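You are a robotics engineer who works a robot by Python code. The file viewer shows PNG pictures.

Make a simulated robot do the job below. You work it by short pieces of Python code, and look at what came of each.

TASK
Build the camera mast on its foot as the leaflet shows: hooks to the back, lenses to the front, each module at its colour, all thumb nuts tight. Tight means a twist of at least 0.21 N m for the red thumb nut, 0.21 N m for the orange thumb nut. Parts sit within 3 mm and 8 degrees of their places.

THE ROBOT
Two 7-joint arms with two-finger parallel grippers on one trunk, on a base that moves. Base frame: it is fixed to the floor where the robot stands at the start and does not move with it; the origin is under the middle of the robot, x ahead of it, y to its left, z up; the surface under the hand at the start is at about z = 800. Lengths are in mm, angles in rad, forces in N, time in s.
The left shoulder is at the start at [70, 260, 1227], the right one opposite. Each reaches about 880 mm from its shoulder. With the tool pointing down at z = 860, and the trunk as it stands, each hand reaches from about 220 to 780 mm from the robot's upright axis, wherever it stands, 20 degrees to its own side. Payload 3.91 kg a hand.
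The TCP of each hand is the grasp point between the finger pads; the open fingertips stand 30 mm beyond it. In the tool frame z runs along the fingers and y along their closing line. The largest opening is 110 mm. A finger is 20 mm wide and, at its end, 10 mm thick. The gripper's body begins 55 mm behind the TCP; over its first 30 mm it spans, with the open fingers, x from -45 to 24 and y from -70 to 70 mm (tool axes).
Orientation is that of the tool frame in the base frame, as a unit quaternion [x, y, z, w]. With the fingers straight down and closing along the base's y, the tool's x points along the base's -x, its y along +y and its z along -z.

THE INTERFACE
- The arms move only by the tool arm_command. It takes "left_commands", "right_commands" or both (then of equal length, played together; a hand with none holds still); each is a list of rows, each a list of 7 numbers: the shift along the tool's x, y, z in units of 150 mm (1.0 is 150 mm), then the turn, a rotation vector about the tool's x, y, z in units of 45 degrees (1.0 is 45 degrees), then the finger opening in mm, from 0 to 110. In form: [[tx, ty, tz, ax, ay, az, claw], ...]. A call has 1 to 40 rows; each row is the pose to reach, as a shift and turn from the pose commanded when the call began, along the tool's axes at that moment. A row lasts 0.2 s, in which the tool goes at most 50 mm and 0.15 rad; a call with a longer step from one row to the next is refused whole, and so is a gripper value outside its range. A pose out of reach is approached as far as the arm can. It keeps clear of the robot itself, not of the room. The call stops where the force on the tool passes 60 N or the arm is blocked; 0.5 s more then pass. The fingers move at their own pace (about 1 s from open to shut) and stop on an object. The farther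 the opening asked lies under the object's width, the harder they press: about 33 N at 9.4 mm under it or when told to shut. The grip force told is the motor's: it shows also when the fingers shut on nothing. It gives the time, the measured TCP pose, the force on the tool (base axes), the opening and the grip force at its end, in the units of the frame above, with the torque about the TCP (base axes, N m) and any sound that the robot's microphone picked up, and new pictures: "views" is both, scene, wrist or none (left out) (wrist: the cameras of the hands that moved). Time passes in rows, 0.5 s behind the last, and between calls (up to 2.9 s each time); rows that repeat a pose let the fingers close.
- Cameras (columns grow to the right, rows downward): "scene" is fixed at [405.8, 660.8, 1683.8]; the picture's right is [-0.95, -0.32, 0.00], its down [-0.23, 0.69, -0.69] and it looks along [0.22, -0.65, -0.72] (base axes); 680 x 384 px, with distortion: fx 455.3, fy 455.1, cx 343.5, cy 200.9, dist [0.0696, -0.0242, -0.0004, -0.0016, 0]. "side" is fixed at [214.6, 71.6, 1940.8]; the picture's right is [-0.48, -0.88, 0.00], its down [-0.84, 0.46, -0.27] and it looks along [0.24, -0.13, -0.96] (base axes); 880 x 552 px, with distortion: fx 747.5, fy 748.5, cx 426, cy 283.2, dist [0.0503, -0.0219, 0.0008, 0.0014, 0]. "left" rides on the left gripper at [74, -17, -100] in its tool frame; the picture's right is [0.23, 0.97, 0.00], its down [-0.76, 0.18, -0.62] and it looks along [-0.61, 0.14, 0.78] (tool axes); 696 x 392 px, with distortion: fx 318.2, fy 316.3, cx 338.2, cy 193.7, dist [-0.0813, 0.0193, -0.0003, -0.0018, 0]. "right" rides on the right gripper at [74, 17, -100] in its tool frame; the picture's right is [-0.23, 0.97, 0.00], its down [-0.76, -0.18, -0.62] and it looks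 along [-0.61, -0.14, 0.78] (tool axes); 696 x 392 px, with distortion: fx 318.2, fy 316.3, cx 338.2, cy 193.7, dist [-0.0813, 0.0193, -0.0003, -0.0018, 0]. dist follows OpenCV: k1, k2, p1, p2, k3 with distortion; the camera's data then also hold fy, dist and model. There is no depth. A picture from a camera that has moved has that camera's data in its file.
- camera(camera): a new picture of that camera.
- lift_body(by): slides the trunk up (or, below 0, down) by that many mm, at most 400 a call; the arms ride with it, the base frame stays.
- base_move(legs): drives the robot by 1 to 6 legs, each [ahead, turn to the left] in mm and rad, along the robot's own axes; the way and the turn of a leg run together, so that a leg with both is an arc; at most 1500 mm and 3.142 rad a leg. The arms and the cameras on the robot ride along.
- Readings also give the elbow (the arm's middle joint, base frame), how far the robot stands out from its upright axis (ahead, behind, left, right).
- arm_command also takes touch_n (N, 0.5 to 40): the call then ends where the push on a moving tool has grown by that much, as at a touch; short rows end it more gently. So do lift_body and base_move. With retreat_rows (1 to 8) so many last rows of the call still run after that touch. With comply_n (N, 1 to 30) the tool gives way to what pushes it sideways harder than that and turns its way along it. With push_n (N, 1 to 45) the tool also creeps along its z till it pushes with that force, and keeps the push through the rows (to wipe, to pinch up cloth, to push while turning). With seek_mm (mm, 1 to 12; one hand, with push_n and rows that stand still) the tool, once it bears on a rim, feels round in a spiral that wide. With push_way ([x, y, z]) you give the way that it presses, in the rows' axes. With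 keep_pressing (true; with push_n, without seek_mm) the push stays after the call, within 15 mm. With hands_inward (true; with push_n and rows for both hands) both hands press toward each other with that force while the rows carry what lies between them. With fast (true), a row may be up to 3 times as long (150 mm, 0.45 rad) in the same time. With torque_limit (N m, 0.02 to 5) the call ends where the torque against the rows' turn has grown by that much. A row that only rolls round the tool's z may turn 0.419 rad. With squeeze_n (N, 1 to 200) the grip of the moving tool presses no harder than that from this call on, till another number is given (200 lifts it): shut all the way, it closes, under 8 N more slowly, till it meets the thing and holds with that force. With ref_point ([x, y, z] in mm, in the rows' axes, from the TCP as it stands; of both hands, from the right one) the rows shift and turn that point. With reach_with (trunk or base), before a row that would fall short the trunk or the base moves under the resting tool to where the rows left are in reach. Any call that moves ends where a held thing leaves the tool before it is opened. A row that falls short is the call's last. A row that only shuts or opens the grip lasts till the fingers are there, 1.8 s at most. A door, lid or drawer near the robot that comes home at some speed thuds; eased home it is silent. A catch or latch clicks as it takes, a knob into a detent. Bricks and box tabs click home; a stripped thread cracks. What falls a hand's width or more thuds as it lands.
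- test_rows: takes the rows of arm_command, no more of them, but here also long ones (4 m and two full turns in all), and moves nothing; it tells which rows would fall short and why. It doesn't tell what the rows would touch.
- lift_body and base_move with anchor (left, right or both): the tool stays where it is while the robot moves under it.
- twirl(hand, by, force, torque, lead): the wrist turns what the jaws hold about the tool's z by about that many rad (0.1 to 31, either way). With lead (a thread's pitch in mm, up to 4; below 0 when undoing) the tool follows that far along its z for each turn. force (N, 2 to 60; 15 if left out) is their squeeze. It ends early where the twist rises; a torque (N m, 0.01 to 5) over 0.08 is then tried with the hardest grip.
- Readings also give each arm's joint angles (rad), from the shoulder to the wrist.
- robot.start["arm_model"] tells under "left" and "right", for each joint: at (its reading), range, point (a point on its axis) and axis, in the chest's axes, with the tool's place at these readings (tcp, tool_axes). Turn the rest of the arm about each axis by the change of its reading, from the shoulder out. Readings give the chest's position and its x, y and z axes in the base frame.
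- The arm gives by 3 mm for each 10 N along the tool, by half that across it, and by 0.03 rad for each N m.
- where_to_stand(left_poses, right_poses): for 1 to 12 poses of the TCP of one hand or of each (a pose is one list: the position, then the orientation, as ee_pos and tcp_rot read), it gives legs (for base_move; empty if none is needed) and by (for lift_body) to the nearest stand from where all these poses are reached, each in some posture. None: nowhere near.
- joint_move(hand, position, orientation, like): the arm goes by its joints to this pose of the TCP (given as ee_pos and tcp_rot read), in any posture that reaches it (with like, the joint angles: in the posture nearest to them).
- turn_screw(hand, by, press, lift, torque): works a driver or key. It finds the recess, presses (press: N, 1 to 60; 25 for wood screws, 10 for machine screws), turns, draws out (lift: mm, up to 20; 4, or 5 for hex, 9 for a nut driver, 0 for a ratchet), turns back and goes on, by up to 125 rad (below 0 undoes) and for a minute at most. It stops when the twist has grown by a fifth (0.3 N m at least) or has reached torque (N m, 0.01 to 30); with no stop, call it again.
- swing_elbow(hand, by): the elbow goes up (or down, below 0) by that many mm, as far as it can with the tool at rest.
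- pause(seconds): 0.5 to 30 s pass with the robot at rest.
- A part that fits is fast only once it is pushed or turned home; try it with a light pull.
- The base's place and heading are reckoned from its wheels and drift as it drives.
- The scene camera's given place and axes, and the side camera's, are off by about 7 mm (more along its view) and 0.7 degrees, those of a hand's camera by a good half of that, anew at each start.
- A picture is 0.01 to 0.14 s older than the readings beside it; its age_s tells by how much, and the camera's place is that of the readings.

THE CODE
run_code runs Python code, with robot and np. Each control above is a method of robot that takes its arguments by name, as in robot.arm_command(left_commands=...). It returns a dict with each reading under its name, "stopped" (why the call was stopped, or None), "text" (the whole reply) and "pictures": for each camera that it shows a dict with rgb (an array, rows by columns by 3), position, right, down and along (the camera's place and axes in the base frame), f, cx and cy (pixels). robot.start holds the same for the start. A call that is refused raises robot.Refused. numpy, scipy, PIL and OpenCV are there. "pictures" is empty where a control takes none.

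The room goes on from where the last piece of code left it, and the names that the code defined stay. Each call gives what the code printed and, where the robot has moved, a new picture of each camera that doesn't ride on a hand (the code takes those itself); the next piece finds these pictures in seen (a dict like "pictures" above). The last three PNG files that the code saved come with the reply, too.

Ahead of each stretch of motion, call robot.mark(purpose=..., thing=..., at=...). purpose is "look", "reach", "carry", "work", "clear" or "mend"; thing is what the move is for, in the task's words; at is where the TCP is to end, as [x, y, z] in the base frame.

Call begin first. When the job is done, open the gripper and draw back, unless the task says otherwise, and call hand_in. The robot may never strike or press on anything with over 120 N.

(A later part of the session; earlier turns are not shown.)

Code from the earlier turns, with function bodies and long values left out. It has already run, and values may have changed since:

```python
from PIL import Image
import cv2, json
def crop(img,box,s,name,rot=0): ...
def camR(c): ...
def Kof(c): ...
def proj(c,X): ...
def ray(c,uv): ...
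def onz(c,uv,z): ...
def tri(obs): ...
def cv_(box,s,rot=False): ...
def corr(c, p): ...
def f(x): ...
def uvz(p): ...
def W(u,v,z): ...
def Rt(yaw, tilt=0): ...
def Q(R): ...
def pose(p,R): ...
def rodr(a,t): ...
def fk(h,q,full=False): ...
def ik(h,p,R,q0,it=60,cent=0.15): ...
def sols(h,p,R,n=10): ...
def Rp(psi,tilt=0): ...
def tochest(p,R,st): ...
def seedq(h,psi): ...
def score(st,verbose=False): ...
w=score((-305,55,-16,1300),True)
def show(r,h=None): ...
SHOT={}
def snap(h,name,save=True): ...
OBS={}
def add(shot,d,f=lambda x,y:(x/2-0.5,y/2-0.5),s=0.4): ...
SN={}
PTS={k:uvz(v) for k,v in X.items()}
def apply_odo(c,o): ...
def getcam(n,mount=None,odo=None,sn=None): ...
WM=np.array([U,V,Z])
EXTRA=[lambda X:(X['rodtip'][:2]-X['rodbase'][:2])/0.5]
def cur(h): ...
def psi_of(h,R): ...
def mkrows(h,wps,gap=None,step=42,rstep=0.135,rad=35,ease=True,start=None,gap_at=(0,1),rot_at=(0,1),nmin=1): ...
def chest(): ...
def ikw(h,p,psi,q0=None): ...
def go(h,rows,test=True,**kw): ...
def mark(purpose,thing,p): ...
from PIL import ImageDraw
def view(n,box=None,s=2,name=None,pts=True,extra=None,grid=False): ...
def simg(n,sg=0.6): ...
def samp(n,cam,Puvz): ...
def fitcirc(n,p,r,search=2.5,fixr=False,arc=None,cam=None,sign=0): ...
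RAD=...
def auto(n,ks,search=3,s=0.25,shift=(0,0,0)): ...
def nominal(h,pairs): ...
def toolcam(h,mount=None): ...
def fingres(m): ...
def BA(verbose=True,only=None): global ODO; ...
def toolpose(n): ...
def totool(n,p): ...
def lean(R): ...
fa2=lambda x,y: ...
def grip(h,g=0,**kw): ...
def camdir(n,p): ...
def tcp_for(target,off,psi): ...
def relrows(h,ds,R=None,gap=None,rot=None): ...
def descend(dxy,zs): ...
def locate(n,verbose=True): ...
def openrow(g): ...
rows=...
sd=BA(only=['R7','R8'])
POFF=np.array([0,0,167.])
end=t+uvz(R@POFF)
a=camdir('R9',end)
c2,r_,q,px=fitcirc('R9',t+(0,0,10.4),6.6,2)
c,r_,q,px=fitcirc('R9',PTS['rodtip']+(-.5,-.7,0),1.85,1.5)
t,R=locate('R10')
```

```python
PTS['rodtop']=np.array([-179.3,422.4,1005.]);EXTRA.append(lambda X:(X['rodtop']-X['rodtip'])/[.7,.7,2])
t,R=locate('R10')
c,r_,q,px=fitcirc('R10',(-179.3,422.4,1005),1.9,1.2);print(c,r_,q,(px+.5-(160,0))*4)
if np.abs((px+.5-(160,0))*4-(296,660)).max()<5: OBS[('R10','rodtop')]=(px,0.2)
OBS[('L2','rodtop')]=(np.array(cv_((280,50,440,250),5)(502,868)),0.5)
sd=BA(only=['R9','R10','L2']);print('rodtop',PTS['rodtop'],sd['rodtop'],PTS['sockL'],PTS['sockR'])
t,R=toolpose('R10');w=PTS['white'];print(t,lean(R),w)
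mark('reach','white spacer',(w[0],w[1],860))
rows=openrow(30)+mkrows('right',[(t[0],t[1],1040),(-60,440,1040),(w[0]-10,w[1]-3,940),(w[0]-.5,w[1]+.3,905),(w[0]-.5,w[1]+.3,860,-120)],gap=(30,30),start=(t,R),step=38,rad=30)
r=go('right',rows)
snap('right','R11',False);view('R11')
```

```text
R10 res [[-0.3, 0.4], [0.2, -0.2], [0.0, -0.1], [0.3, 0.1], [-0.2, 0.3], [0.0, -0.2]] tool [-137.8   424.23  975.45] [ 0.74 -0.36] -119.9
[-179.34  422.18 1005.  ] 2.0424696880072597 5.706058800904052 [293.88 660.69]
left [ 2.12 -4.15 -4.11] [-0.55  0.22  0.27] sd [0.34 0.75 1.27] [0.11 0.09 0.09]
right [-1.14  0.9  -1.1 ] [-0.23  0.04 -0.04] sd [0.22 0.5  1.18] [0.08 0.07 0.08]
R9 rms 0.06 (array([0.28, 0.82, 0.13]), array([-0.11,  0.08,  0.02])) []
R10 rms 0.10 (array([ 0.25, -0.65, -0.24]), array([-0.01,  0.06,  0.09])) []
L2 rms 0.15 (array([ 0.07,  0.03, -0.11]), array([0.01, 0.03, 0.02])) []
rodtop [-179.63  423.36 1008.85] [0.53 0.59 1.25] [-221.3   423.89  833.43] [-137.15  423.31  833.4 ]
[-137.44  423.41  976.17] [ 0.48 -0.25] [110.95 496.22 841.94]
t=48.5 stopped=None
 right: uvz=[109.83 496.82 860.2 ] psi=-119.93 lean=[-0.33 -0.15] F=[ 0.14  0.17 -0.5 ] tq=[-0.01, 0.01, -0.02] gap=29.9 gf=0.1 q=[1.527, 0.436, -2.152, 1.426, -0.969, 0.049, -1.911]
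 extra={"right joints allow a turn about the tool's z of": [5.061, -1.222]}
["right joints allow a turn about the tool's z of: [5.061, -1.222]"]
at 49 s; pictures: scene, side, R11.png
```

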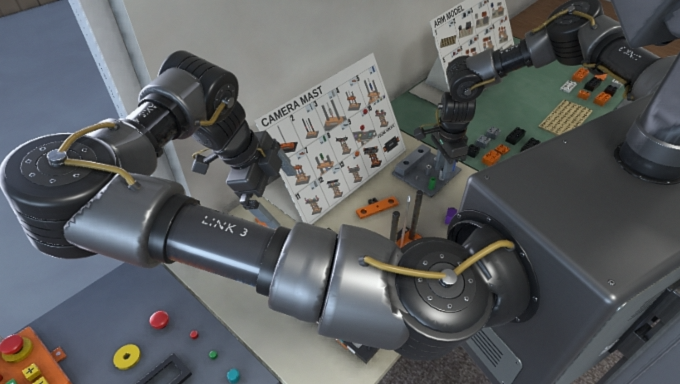

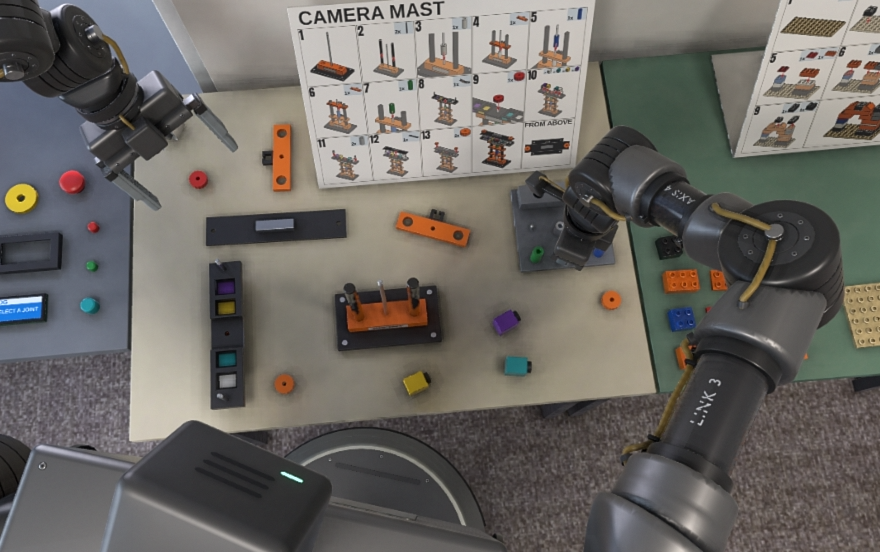

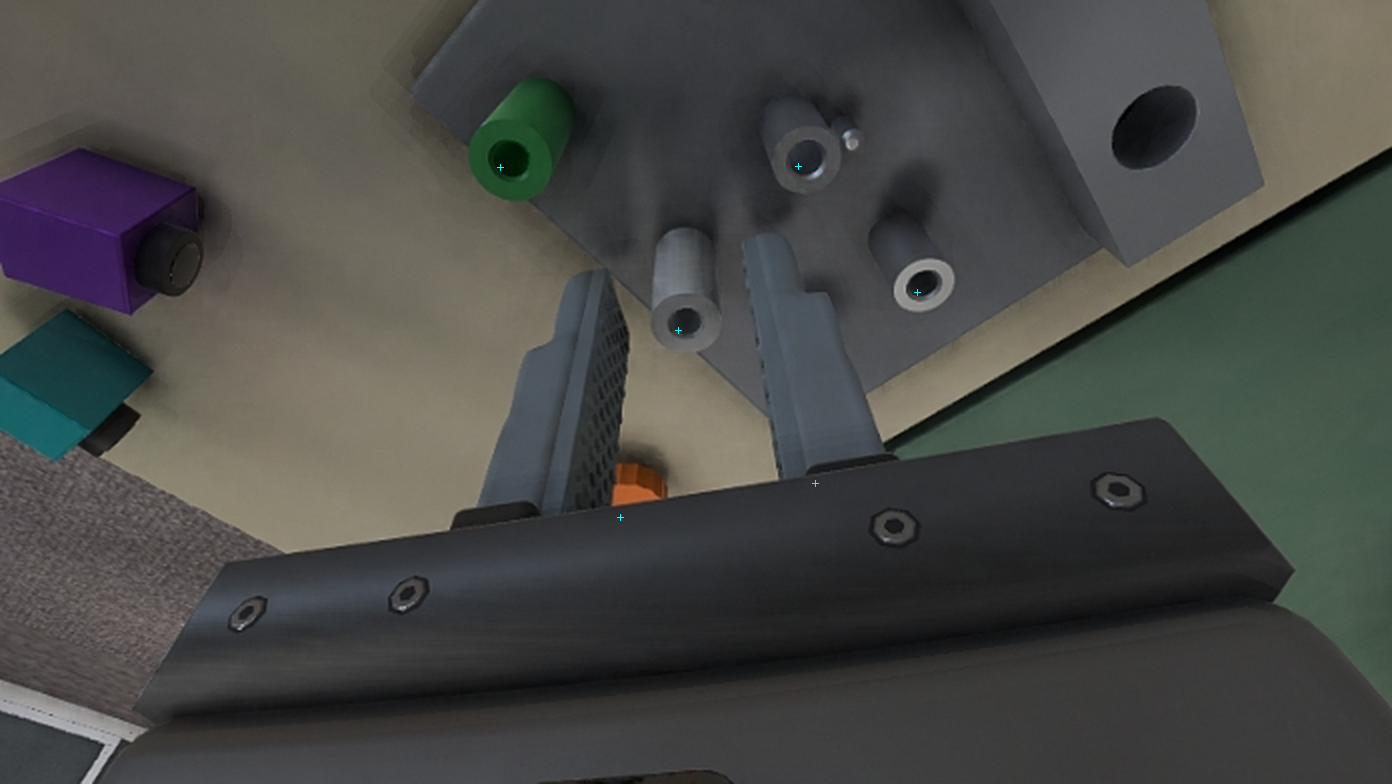

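```python
SNS=np.array([.8,.8,.8,.0025,.0025,.0025])
auto('R11',['green','white','grey1','grey2','rack1'],search=3.5)
sd=BA(only=['R9','R10','R11']);t,R=toolpose('R11');print(t,lean(R),totool('R11',PTS['white']))
for k in['green','white','blue','grey1','grey2','rodtop','sockL','c2m']:print(k,PTS[k],sd[k])
print(fitcirc('R11',PTS['white'],7,1)[:3],fitcirc('R11',PTS['green'],7,1)[:3],fitcirc('R11',PTS['grey2'],6.5,1)[:3])
for k in('white','green','grey2'):
  a=camdir('R11',PTS[k])
  for z in(804,807,810):print(k,z,fitcirc('R11',np.r_[PTS[k][:2],z],7 if k!='grey2' else 6.5,2,fixr=True,arc=(a-60,a+60))[0]-np.r_[PTS[k][:2],z])
```

```text
R11 green d [0.11 2.4 ] r 3.76 q 5.7 [508.33 159.7 ]
R11 white d [-0.76  2.56] r 3.61 q 6.2 [684.41 322.04]
R11 grey1 d [-0.42  2.12] r 3.57 q 6.3 [805.79 157.72]
R11 grey2 d [-1.18  2.18] r 3.48 q 8.6 [922.88 283.55]
R11 rack1 d [-16.89  10.45] r 7.67 q 1.8 [1014.15 -394.48]
left [ 2.11 -4.2  -3.68] [-0.57  0.22  0.26] sd [0.39 0.79 1.46] [0.12 0.12 0.11]
right [-1.25  0.5  -0.86] [-0.35  0.08 -0.03] sd [0.26 0.52 1.33] [0.09 0.08 0.09]
R9 rms 0.95 (array([ 0.11,  1.31, -0.5 ]), array([-0.04,  0.22, -0.02])) [('rack1', [1.9, -3.1])]
R10 rms 1.16 (array([ 0.26, -0.22, -1.23]), array([-0.02,  0.2 ,  0.  ])) [('rack1', [2.9, -2.3]), ('grey1', [-1.3, 0.5])]
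R11 rms 4.56 (array([ 0.29, -2.2 ,  6.42]), array([-1.31, -0.44,  0.82])) [('green', [-8.3, -1.5]), ('white', [-0.3, 1.2]), ('grey1', [0.9, -4.0]), ('grey2', [4.2, -0.3]), ('rack1', [0.0, 10.1])]
[113.08 495.07 853.59] [ 0.73 -0.94] [ 3.09  0.67 10.71]
green [ 61.63 497.28 842.44] [0.61 0.57 1.31]
white [110.91 497.05 842.82] [0.63 0.62 1.33]
blue [160.56 496.13 854.87] [0.7  0.67 1.38]
grey1 [102.12 537.38 834.94] [0.63 0.6  1.34]
grey2 [143.85 539.65 834.94] [0.68 0.67 1.35]
rodtop [-179.64  423.49 1009.34] [0.64 0.68 1.37]
sockL [-220.85  424.21  834.09] [0.67 0.61 1.29]
c2m [-94.77 562.02 810.93] [0.64 0.57 1.33]
(array([111.24, 497.47, 842.82]), np.float64(7.48101122868), np.float64(4.126575446248321)) (array([ 62.02, 499.18, 842.44]), np.float64(5.290450424993315), np.float64(3.6701642952368903)) (array([143.4 , 538.08, 834.94]), np.float64(6.591455932238949), np.float64(8.457199993205082))
white 804 [ 2.93 -2.08  0.  ]
white 807 [ 1.88 -1.15  0.  ]
white 810 [ 0.87 -0.13  0.  ]
green 804 [ 3.98 -0.27  0.  ]
green 807 [3.76 0.59 0.  ]
green 810 [3.63 1.5  0.  ]
grey2 804 [ 2.66 -1.37  0.  ]
grey2 807 [ 0.82 -0.93  0.  ]
grey2 810 [ 0.3  -2.17  0.  ]
at 49 s; pictures: none, as the robot has not moved
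```

```python
OBS.pop(('R11','rack1'));SN['R11']=np.zeros(6)
def auto(n,ks,search=3,s=0.25,shift=(0,0,0),quiet=False):
    for k in ks:
        p0=proj(getcam(n),PTS[k]@WM)[0]
        if not(6<p0[0]<690 and 6<p0[1]<290): print(k,'outside');continue
        c,r,q,px=fitcirc(n,PTS[k]+shift,RAD[k],search)
        ok=abs(r-RAD[k])<0.7 and q>4
        if ok: OBS[(n,k)]=(px,s)
        if not quiet or not ok: print(n,k,'d',(c-PTS[k])[:2],'r %.2f q %.1f'%(r,q),(px+.5)*2,'' if ok else 'REJECTED')
sd=BA(only=['R9','R10','R11'],verbose=False);sd=BA(only=['R3','R8','R9','R10','R11']);t,R=toolpose('R11');print(t,lean(R),totool('R11',PTS['white']))
for k in['green','white','blue','grey1','grey2','rodtop','sockL','c2m']:print(k,PTS[k],sd[k])
print(fitcirc('R11',PTS['white'],7.3,1)[:3],fitcirc('R11',PTS['green'],7.3,1)[:3],fitcirc('R11',PTS['grey2'],6.5,1)[:3])
for k in('white','green','grey2'):
  a=camdir('R11',PTS[k])
  for z in(804,807,810):print(k,z,fitcirc('R11',np.r_[PTS[k][:2],z],7.4 if k!='grey2' else 6.9,2,fixr=True,arc=(a-60,a+60))[0]-np.r_[PTS[k][:2],z])
```

```text
left [ 2.03 -4.19 -4.25] [-0.54  0.26  0.25] sd [0.38 0.77 1.43] [0.12 0.11 0.11]
right [-1.2   0.97 -1.12] [-0.22  0.06 -0.05] sd [0.24 0.51 1.3 ] [0.09 0.08 0.09]
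R3 rms 0.24 (array([-0.23, -0.55, -0.04]), array([-0.14,  0.1 , -0.05])) []
R8 rms 0.16 (array([-0.75, -0.64,  0.11]), array([-0.08, -0.04, -0.1 ])) []
R9 rms 0.05 (array([0.39, 0.74, 0.17]), array([-0.08,  0.08,  0.01])) []
R10 rms 0.09 (array([ 0.45, -0.87, -0.33]), array([-0.02,  0.04,  0.07])) []
R11 rms 0.09 (array([-0.99,  1.23, -0.29]), array([-0.11, -0.07,  0.06])) []
[110.15 497.19 859.37] [-0.27 -0.25] [-1.1  -0.03 17.88]
green [ 61.28 496.89 841.08] [0.57 0.55 1.28]
white [111.01 496.54 841.49] [0.6  0.58 1.3 ]
blue [161.04 496.14 853.42] [0.66 0.65 1.35]
grey1 [102.32 537.7  833.43] [0.6  0.57 1.3 ]
grey2 [144.19 540.49 833.43] [0.64 0.61 1.3 ]
rodtop [-179.59  423.31 1008.5 ] [0.63 0.66 1.36]
sockL [-221.36  423.95  833.03] [0.65 0.6  1.27]
c2m [-94.84 562.   809.52] [0.62 0.55 1.3 ]
(array([110.9 , 496.15, 841.49]), np.float64(7.426175949676162), np.float64(3.1571411797159787)) (array([ 61.84, 496.85, 841.08]), np.float64(7.950946022953168), np.float64(4.35041668435526)) (array([144.87, 540.4 , 833.43]), np.float64(6.978244432702512), np.float64(8.497252791828709))
white 804 [ 1.3  -1.01  0.  ]
white 807 [ 0.33 -0.06  0.  ]
white 810 [-0.63  0.87  0.  ]
green 804 [ 0.77 -0.24  0.  ]
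green 807 [0.63 0.58 0.  ]
green 810 [0.55 1.45 0.  ]
grey2 804 [1.49 0.78 0.  ]
grey2 807 [ 0.94 -0.37  0.  ]
grey2 810 [-0.66 -0.25  0.  ]
at 49 s; pictures: none, as the robot has not moved
```

```python
SOFF=np.array([-1.1,0,53.])
tg=tcp_for(PTS['rodtop']+(0,0,22),SOFF,-120)
r=grip('right',0)
mark('carry','white spacer',tg)
r=go('right',mkrows('right',[(t[0],t[1],885),(t[0]-3,t[1],930),(-70,450,1085),(*tg,-120)],start=(t,R),step=36,rad=40))
snap('right','R12',False);snap('left','L8',False);view('R12');view('R12',(290,70,390,190),9,'a',pts=False)
```

```text
t=49.3 stopped=None
 right: uvz=[109.92 496.87 860.1 ] psi=-119.93 lean=[-0.33 -0.15] F=[0.59 0.16 0.6 ] tq=[0.01, 0.0, 0.01] gap=14.6 gf=32.1 q=[1.527, 0.436, -2.152, 1.424, -0.969, 0.049, -1.911]
 extra={'left_mean force': [-0.05, 0.03, 0.07], 'right_mean force': [-0.02, 0.01, -0.15], "right joints allow a turn about the tool's z of": [5.061, -1.222]}
["right joints allow a turn about the tool's z of: [5.061, -1.222]"]
t=52.7 stopped=None
 right: uvz=[-181.11  423.18 1083.3 ] psi=-120.04 lean=[-0.15  0.33] F=[0.98 0.02 0.3 ] tq=[0.0, -0.01, -0.01] gap=14.6 gf=33.0 q=[1.951, -0.014, -1.82, 1.984, -1.185, 0.244, -0.927]
 extra={"right joints allow a turn about the tool's z of": [3.84, -2.094]}
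["right joints allow a turn about the tool's z of: [3.84, -2.094]"]
at 53 s; pictures: scene, side, R12.png, a.png
```

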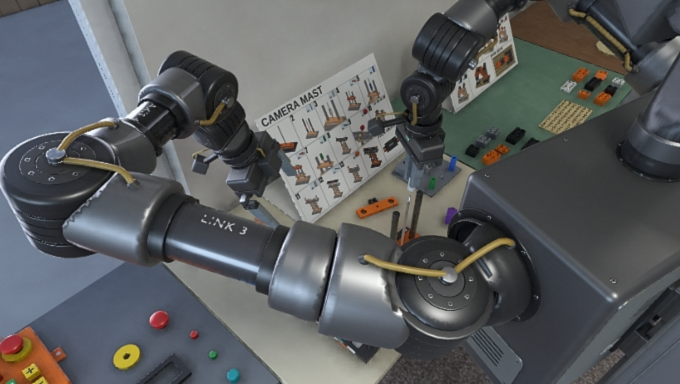

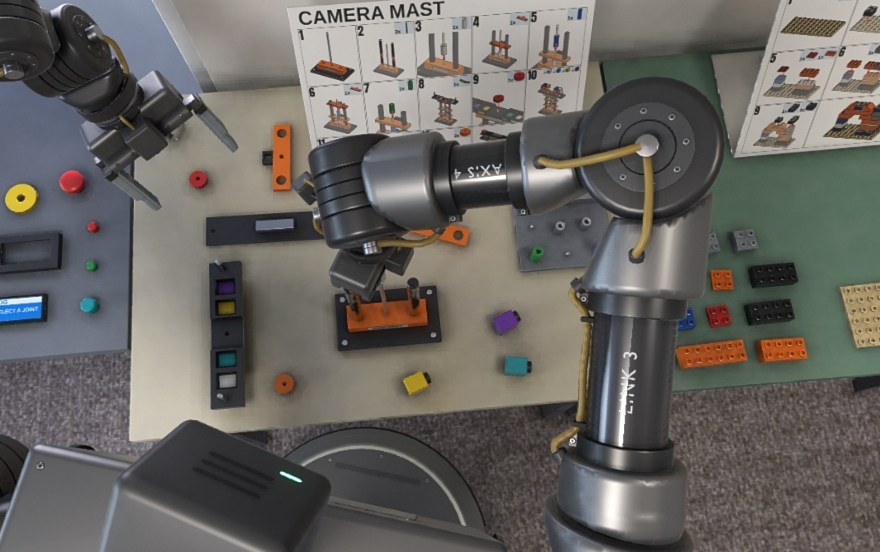

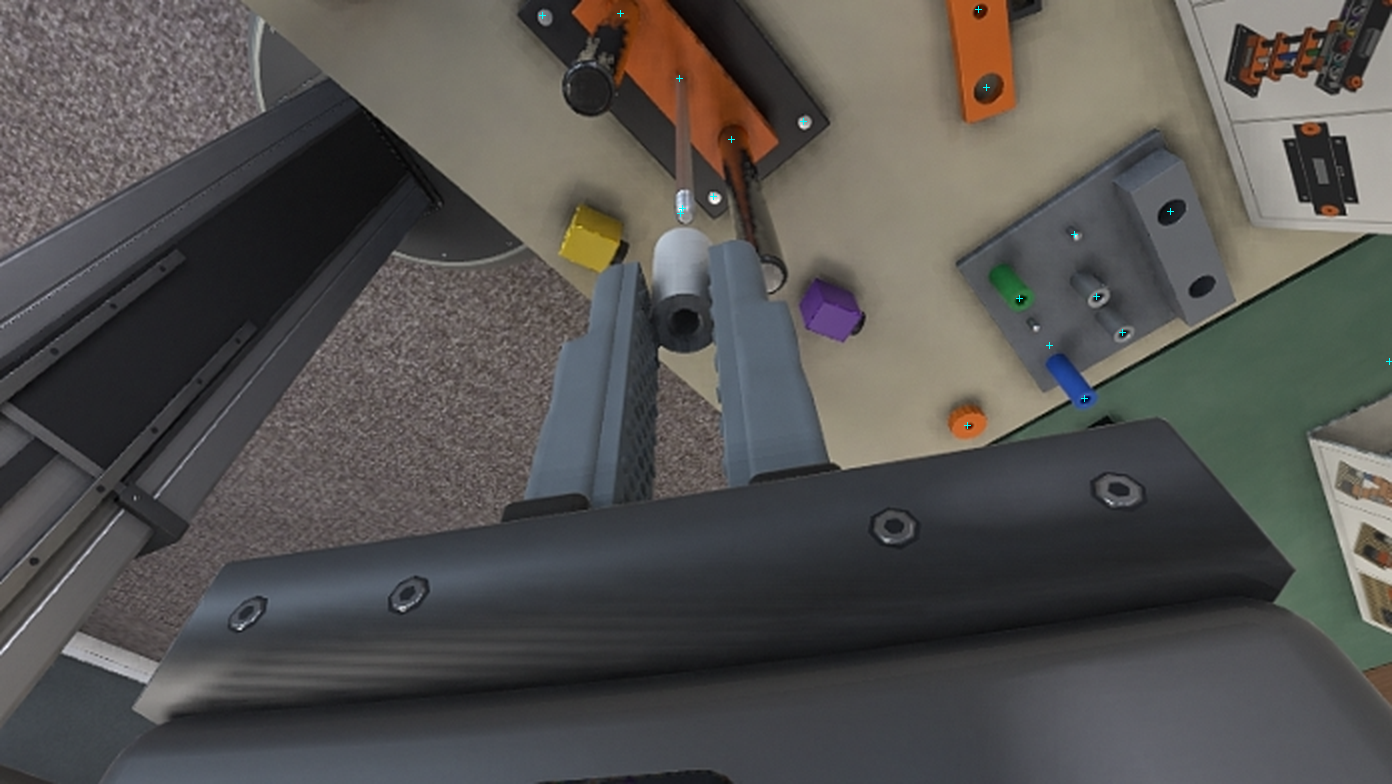

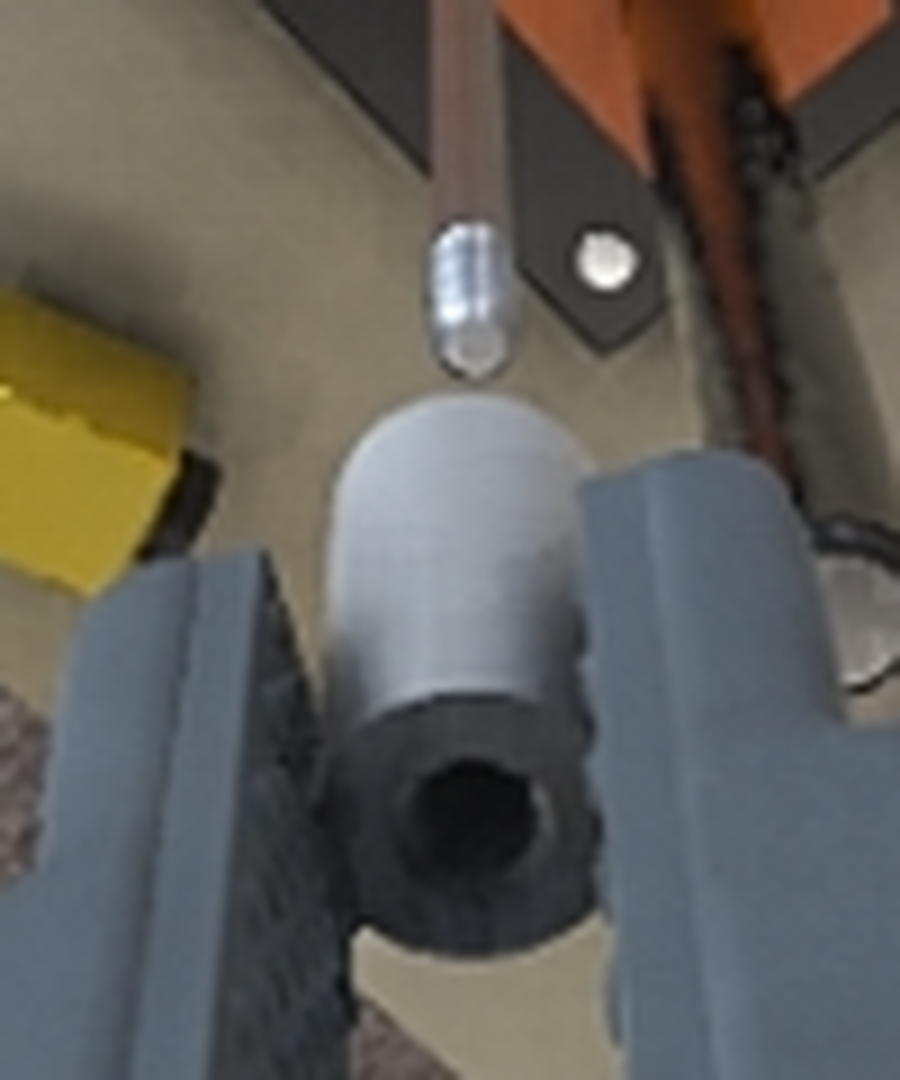

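```python
auto('R12',['scrFL','scrFR','scrBR','c2b','c2m','rack1','green','grey1','grey2','blue','or2'],search=2.5,quiet=True)
OBS[('R12','rodtop')]=(np.array(cv_((290,70,390,190),9)(474,347)),0.25)
sd=BA(only=['R12']);t,R=toolpose('R12');print(t,lean(R),PTS['rodtop'],totool('R12',PTS['rodtop']))
def held(n,off,r,arc=None,fixr=True,search=1.5):
    t,R=toolpose(n);p=t+uvz(R@np.array(off,float));a=camdir(n,p)
    c,rr,q,px=fitcirc(n,p,r,search,fixr=fixr,arc=None if arc is None else (a-arc,a+arc));print('held',off,'->',totool(n,c),'r %.2f q %.1f'%(rr,q),c);return c
top=held('R12',(-1.1,0,17.9),7.9,fixr=False,arc=50)
top=held('R12',(-1.1,0,17.9),3.4,fixr=False)
bot=held('R12',(-1.1,0,52.9),7.9,arc=70)
bot2=held('R11',(-1.1,0,52.9),7.9,arc=70)
print('to go',PTS['rodtop']-bot)
```

```text
c2m outside
left [ 2.03 -4.2  -4.1 ] [-0.54  0.26  0.24] sd [0.38 0.77 1.42] [0.12 0.11 0.11]
right [-1.18  0.98 -1.  ] [-0.2   0.05 -0.07] sd [0.23 0.51 1.3 ] [0.08 0.08 0.09]
R12 rms 0.10 (array([-0.91, -0.57, -0.09]), array([ 0.02, -0.02,  0.03])) []
[-180.41  422.93 1083.35] [-0.04  0.26] [-179.33  423.44 1008.8 ] [-0.89  0.72 74.55]
held (-1.1, 0, 17.9) -> [-1.36  0.1  17.9 ] r 7.58 q 6.5 [-179.2   422.41 1065.45]
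held (-1.1, 0, 17.9) -> [-0.98  0.21 17.9 ] r 3.17 q 4.9 [-179.47  422.7  1065.45]
held (-1.1, 0, 52.9) -> [-2.12 -0.09 52.9 ] r 7.90 q 7.1 [-178.65  422.03 1030.45]
held (-1.1, 0, 52.9) -> [-2.28  0.02 52.9 ] r 7.90 q 5.2 [111.92 495.84 806.49]
to go [ -0.68   1.41 -21.64]
at 53 s; pictures: none, as the robot has not moved
```

```python
bot=t+uvz(R@np.array([-0.95,0.05,52]));d=PTS['rodtop']-bot;print(d)
dz=t[2]-958
zs=[4,9,14,18,21,24,27]+list(np.linspace(27,dz,21)[1:])
mark('carry','white spacer',(t[0]+d[0],t[1]+d[1],958))
r=go('right',relrows('right',descend((d[0],d[1]+0.15),zs),R,rot=(-0.2,0,0)),touch_n=6)
snap('right','R13',False);snap('left','L9',False);view('R13',(160,0,480,260),4,'a',pts=False);view('L9',(280,50,440,250),5,'b',pts=False)
```

```text
[  0.27   0.71 -22.54]
t=54.9 stopped=stopped in row 9 (right hand): the force on the tool changed by as much as was asked; the commanded pose now lies on the row's line, as far along as the tool got
 right: uvz=[-180.82  423.98 1061.  ] psi=-120.04 lean=[-0.14  0.49] F=[-1.33  0.26 -0.2 ] tq=[0.02, -0.05, 0.02] gap=14.6 gf=32.7 q=[1.904, -0.023, -1.852, 1.977, -1.176, 0.188, -0.934]
 extra={"right joints allow a turn about the tool's z of": [3.84, -2.094], 'stopped in row 9 (right hand)': "the force on the tool changed by as much as was asked; the commanded pose now lies on the row's line, as far along as the tool got"}
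["right joints allow a turn about the tool's z of: [3.84, -2.094]", "stopped in row 9 (right hand): the force on the tool changed by as much as was asked; the commanded pose now lies on the row's line, as far along as the tool got"]
at 55 s; pictures: scene, side, a.png, b.png
```

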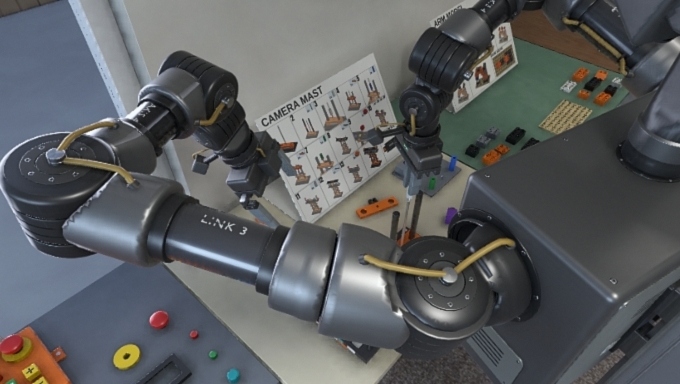

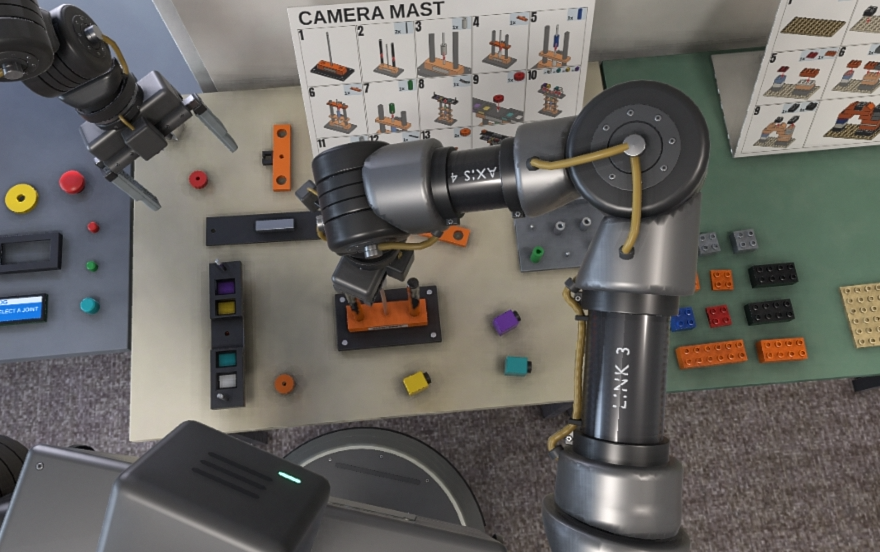

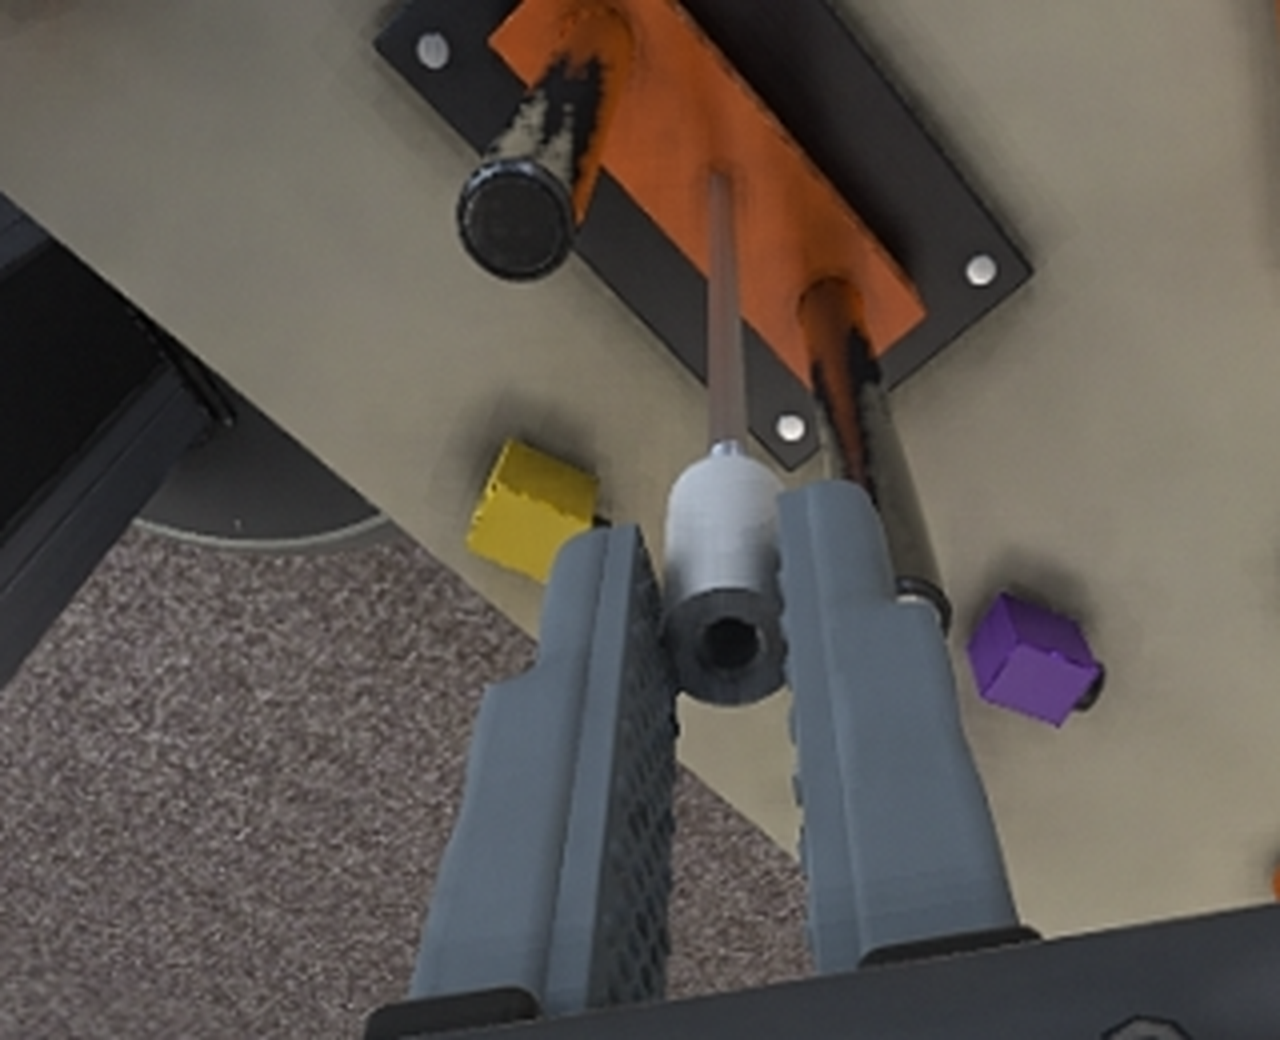

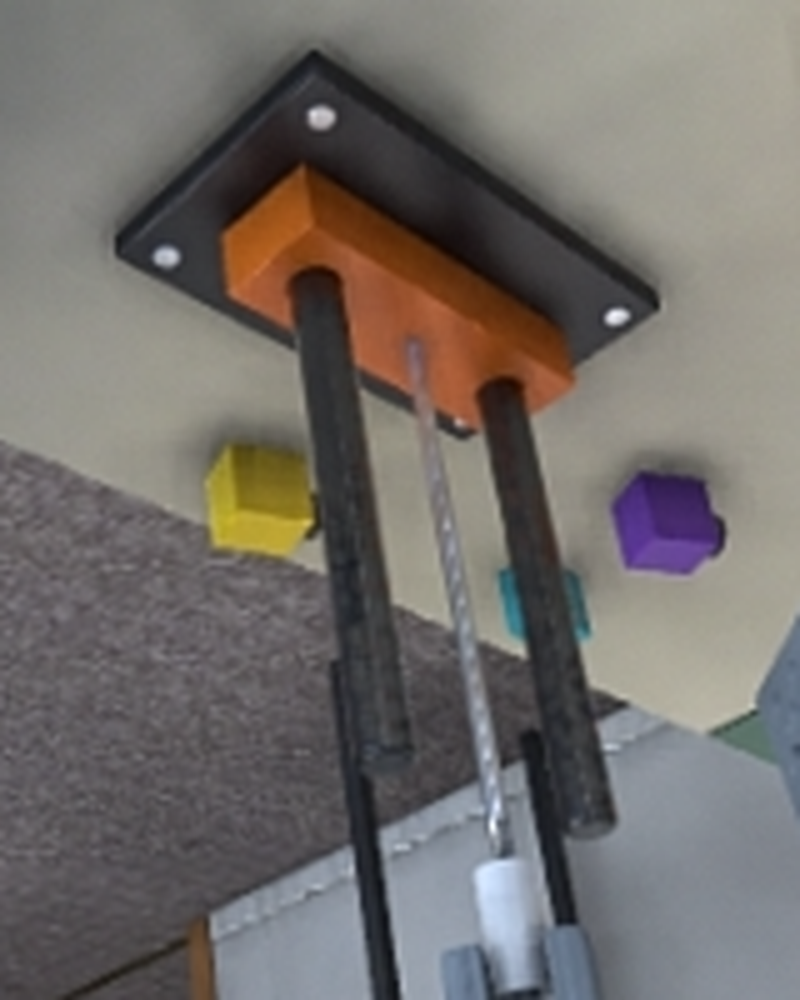

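```python
auto('R13',['scrFL','scrFR','scrBR','c2b','c2m','rack1','green','grey1','grey2','blue','or2'],search=2.5,quiet=True)
t,R=locate('R13');print(totool('R13',PTS['rodtop']),totool('R13',PTS['rodtop']-(0,0,20)))
top=held('R13',(-1.1,0,17.9),3.4,fixr=False)
bot=held('R13',(-1.1,0,52.9),7.9,arc=70)
view('R13',(310,80,380,190),10,'a',pts=False)
SN['L9']=SN['L2'];auto('L9',['scrBL','scrFL','scrBR','c2a','c2m','c2b','or1','barM'],search=2,quiet=True);locate('L9')
view('L9',(355,195,410,260),16,'b',pts=False,extra={'a':PTS['rodtop'],'b':t+uvz(R@np.array([-0.95,0.05,52])),'c':t+uvz(R@np.array([-0.95,0.05,17.9])),'d':PTS['rodtop']-(0,0,20)})
```

```text
R13 res [[-0.2, 0.1], [0.0, -0.1], [-0.1, 0.1], [0.1, 0.1], [0.1, -0.0], [0.0, 0.1], [0.1, -0.2], [-0.1, 0.1], [0.0, -0.1], [0.1, -0.3], [-0.3, 0.3]] tool [-180.47  424.15 1060.8 ] [-0.04  0.19] -119.92
[-1.46 -0.18 51.99] [-1.51 -0.23 71.99]
held (-1.1, 0, 17.9) -> [-0.99  0.21 17.9 ] r 3.17 q 4.9 [-179.53  423.89 1042.89]
held (-1.1, 0, 52.9) -> [-2.08 -0.06 52.9 ] r 7.90 q 6.8 [-178.74  423.23 1007.89]
L9 res [[-0.0, -0.2], [-0.2, 0.1], [0.1, -0.1], [-0.1, 0.1], [0.1, 0.0], [0.1, 0.1], [-0.0, 0.0], [-0.0, 0.1]] tool [-407.31  574.6  1095.7 ] [ 19.28 -13.67] 205.64
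at 55 s; pictures: a.png, b.png
```

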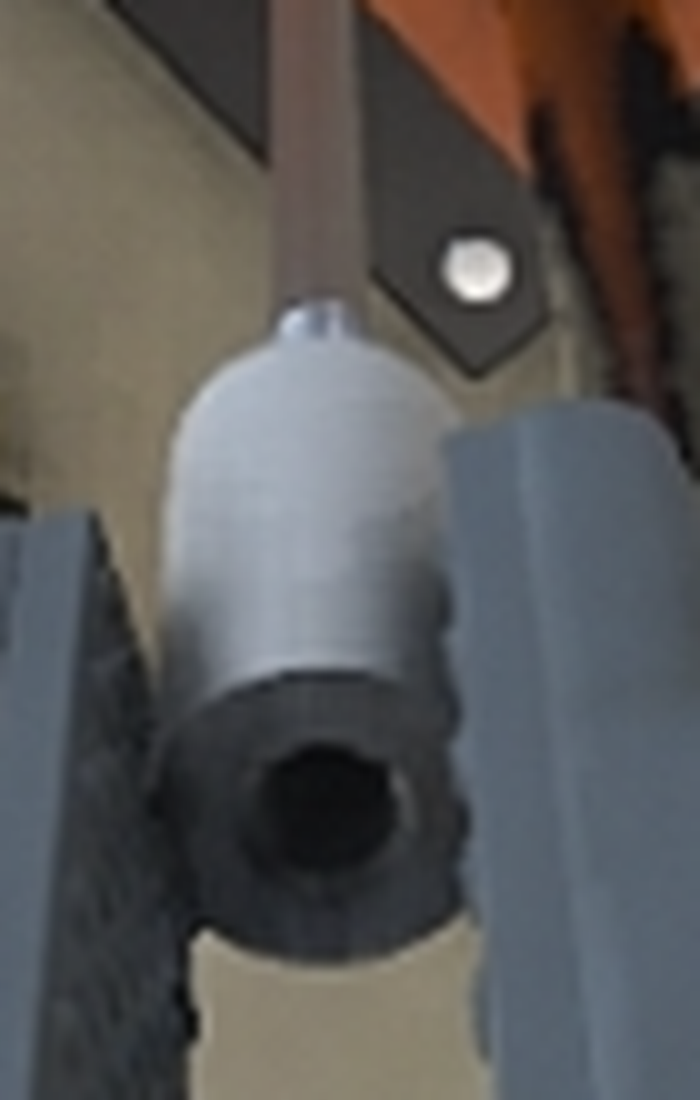

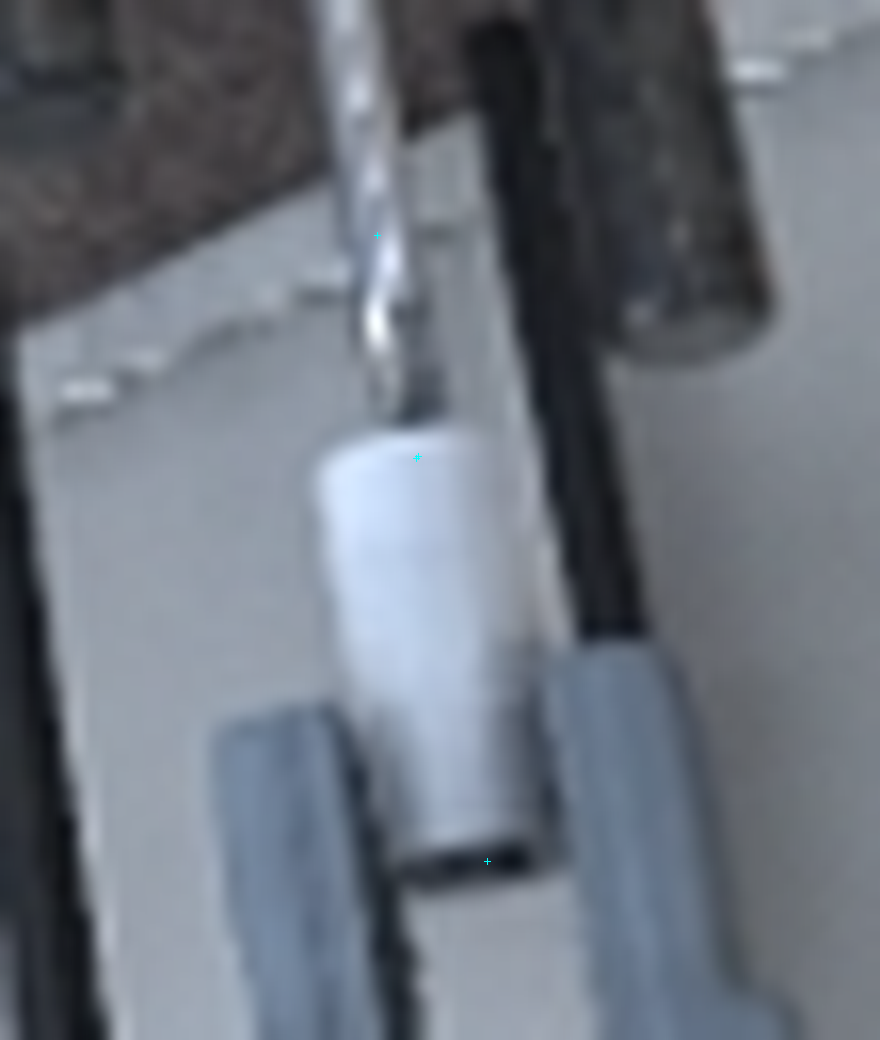

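```python
dz=t[2]-958
zs=[0,1.5,3,5,8,12]+list(np.linspace(12,dz,20)[1:])
r=go('right',relrows('right',descend((-0.6,0.2),zs),R),touch_n=12)
snap('right','R14',False);snap('left','L10',False);view('R14',(160,0,480,260),4,'a',pts=False);view('L10',(280,50,440,250),5,'b',pts=False)
```

```text
t=60.3 stopped=None
 right: uvz=[-180.38  423.74  957.9 ] psi=-120.04 lean=[-0.14  0.49] F=[-1.83  3.23  1.7 ] tq=[-0.04, -0.06, 0.03] gap=14.6 gf=33.2 q=[1.695, -0.066, -1.993, 1.888, -1.122, -0.019, -0.998]
 extra={"right joints allow a turn about the tool's z of": [4.014, -2.094]}
["right joints allow a turn about the tool's z of: [4.014, -2.094]"]
at 60 s; pictures: scene, side, a.png, b.png
```

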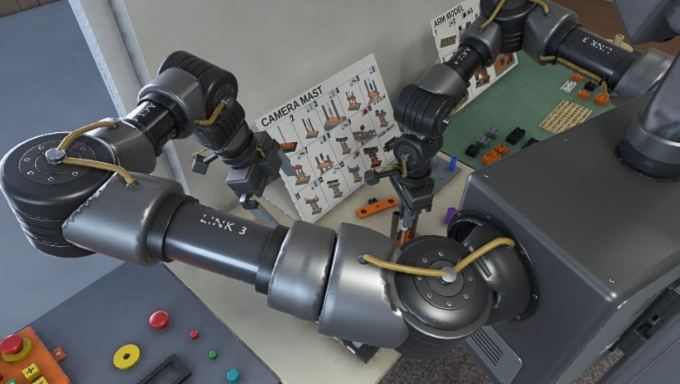

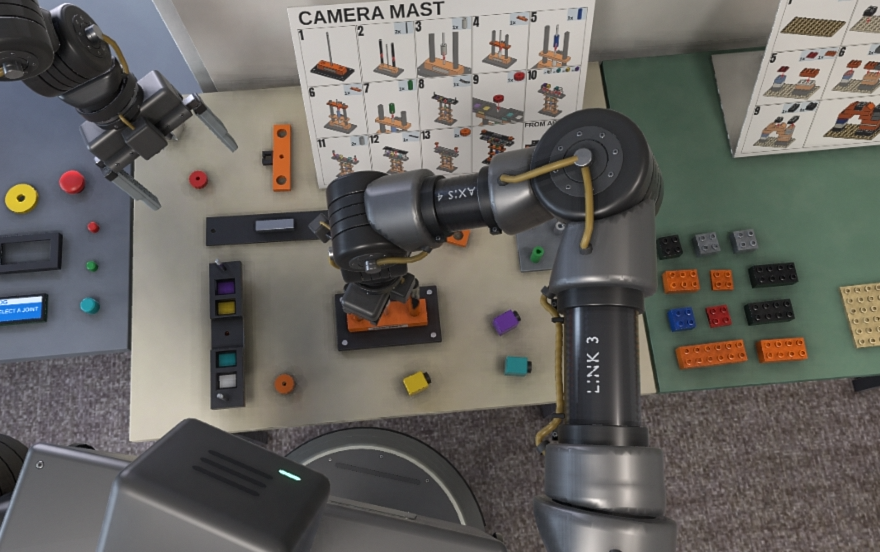

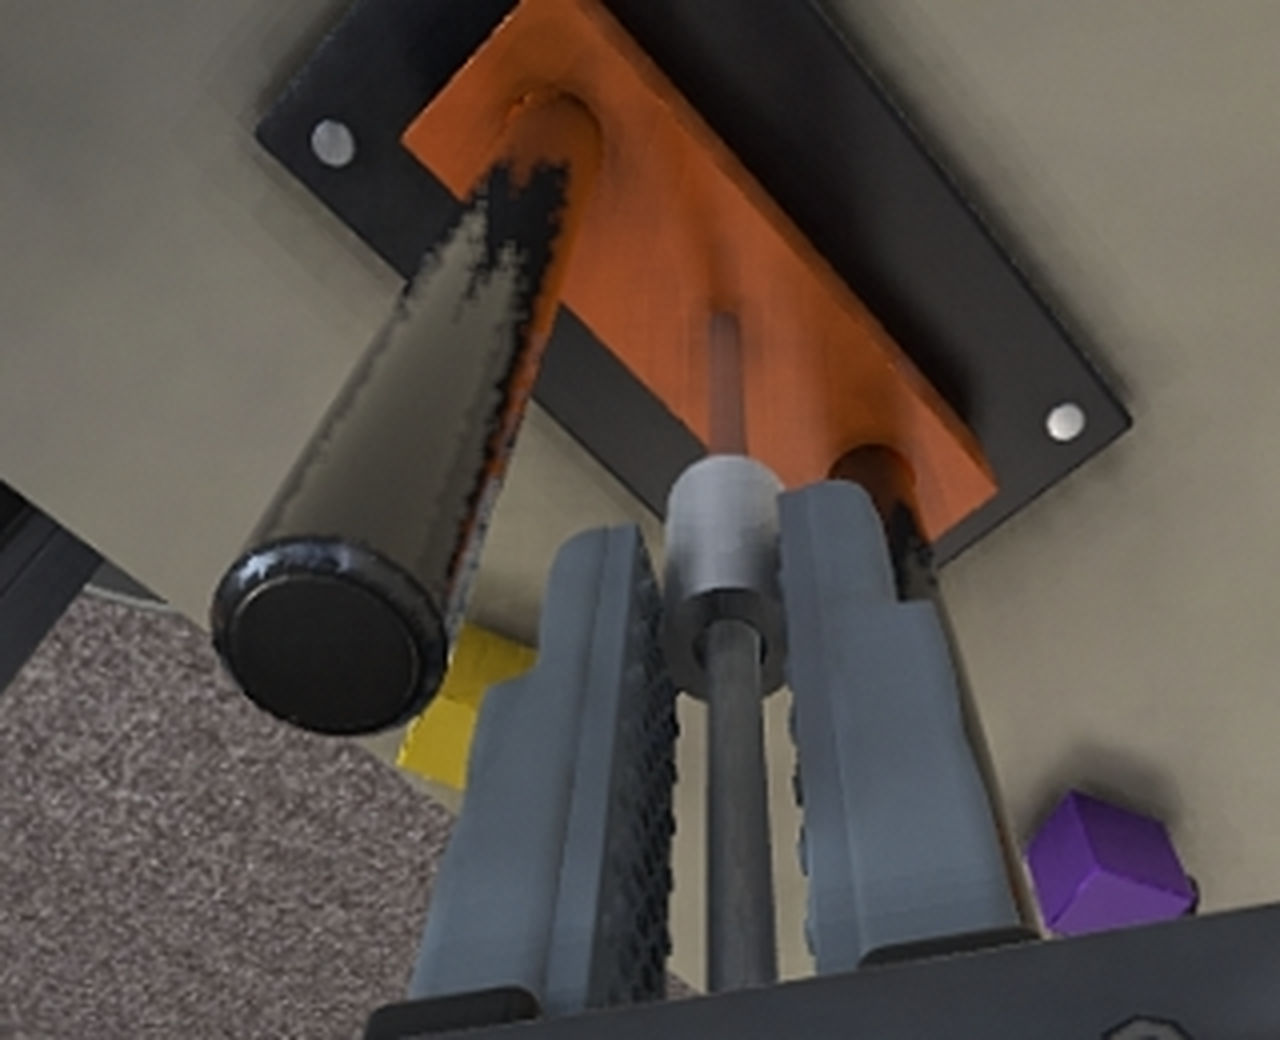

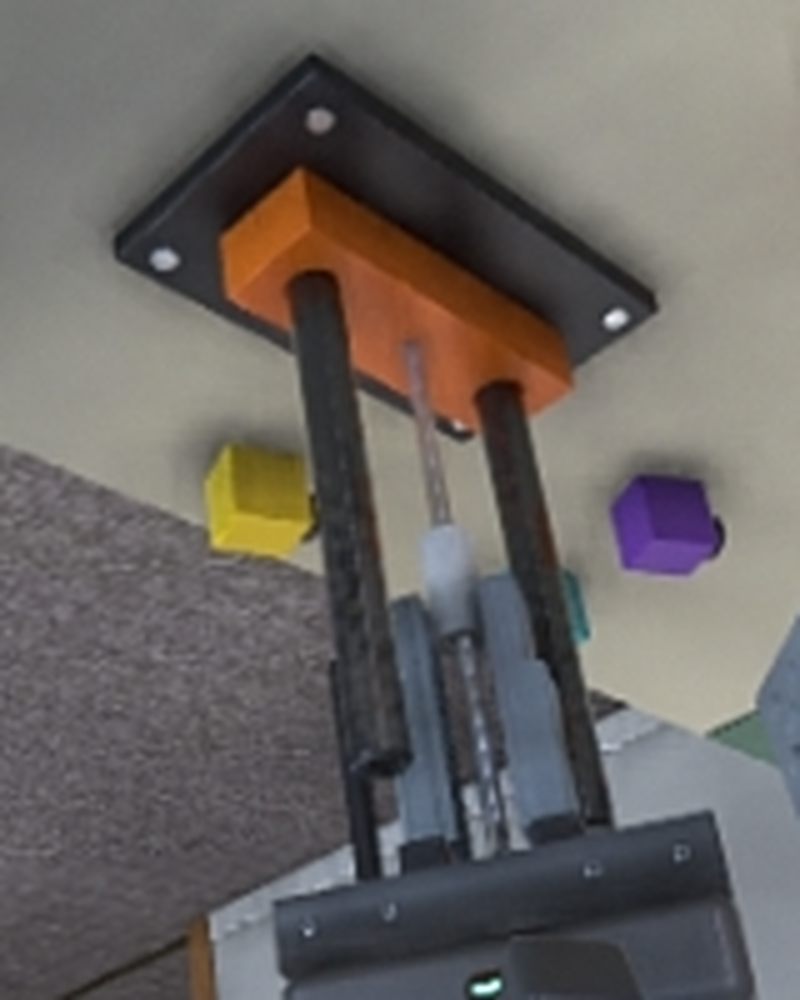

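```python
auto('R14',['scrFL','scrBR','c2b','c2m','rack1','green','grey1'],search=2.5,quiet=True)
t,R=locate('R14')
def rect(n,center,z,half=(80,50),ang=0,s=8,name='a',grid=10):
    cam=getcam(n);a=np.radians(ang);e1=np.array([np.cos(a),np.sin(a),0]);e2=np.array([-np.sin(a),np.cos(a),0])
    xs=np.arange(-half[0]*s,half[0]*s)/s;ys=-np.arange(-half[1]*s,half[1]*s)/s
    G=np.r_[center[:2],z]+xs[None,:,None]*e1+ys[:,None,None]*e2
    px=proj(cam,G.reshape(-1,3)@WM).reshape(*G.shape[:2],2).astype(np.float32)
    im=Image.fromarray(cv2.remap(SHOT[n]['rgb'],px[...,0],px[...,1],cv2.INTER_CUBIC));d=ImageDraw.Draw(im)
    for gx in range(-(half[0]//grid)*grid,half[0]+1,grid):
        for gy in range(-(half[1]//grid)*grid,half[1]+1,grid):
            x=(gx+half[0])*s;y=(half[1]-gy)*s;k=5 if gx==0 or gy==0 else 2
            d.line([x-k,y,x+k,y],fill=(0,255,255));d.line([x,y-k,x,y+k],fill=(0,255,255))
    im.save(name+'.png');return im
d=PTS['c2b']-PTS['c2a'];A2=np.degrees(np.arctan2(d[1],d[0]));print(A2,np.linalg.norm(d),PTS['c2m'])
rect('R7',PTS['c2m'],PTS['c2m'][2],(70,40),A2,name='a');rect('R14',PTS['c2m'],PTS['c2m'][2],(70,40),A2,name='b')
view('R7',(500,0,630,130),8,'c',pts=False)
```

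```text
R14 green d [-4.78  7.04] r 0.00 q 5.1 [1137.61  419.95] REJECTED
R14 res [[-0.1, 0.0], [-0.0, -0.2], [-0.1, 0.1], [0.1, 0.1], [-0.0, 0.0], [0.2, -0.1]] tool [-180.63  423.83  957.91] [-0.13  0.45] -119.95
-21.54916133586089 83.88289375565913 [-94.75 561.95 809.48]
at 60 s; pictures: a.png, b.png, c.png
```

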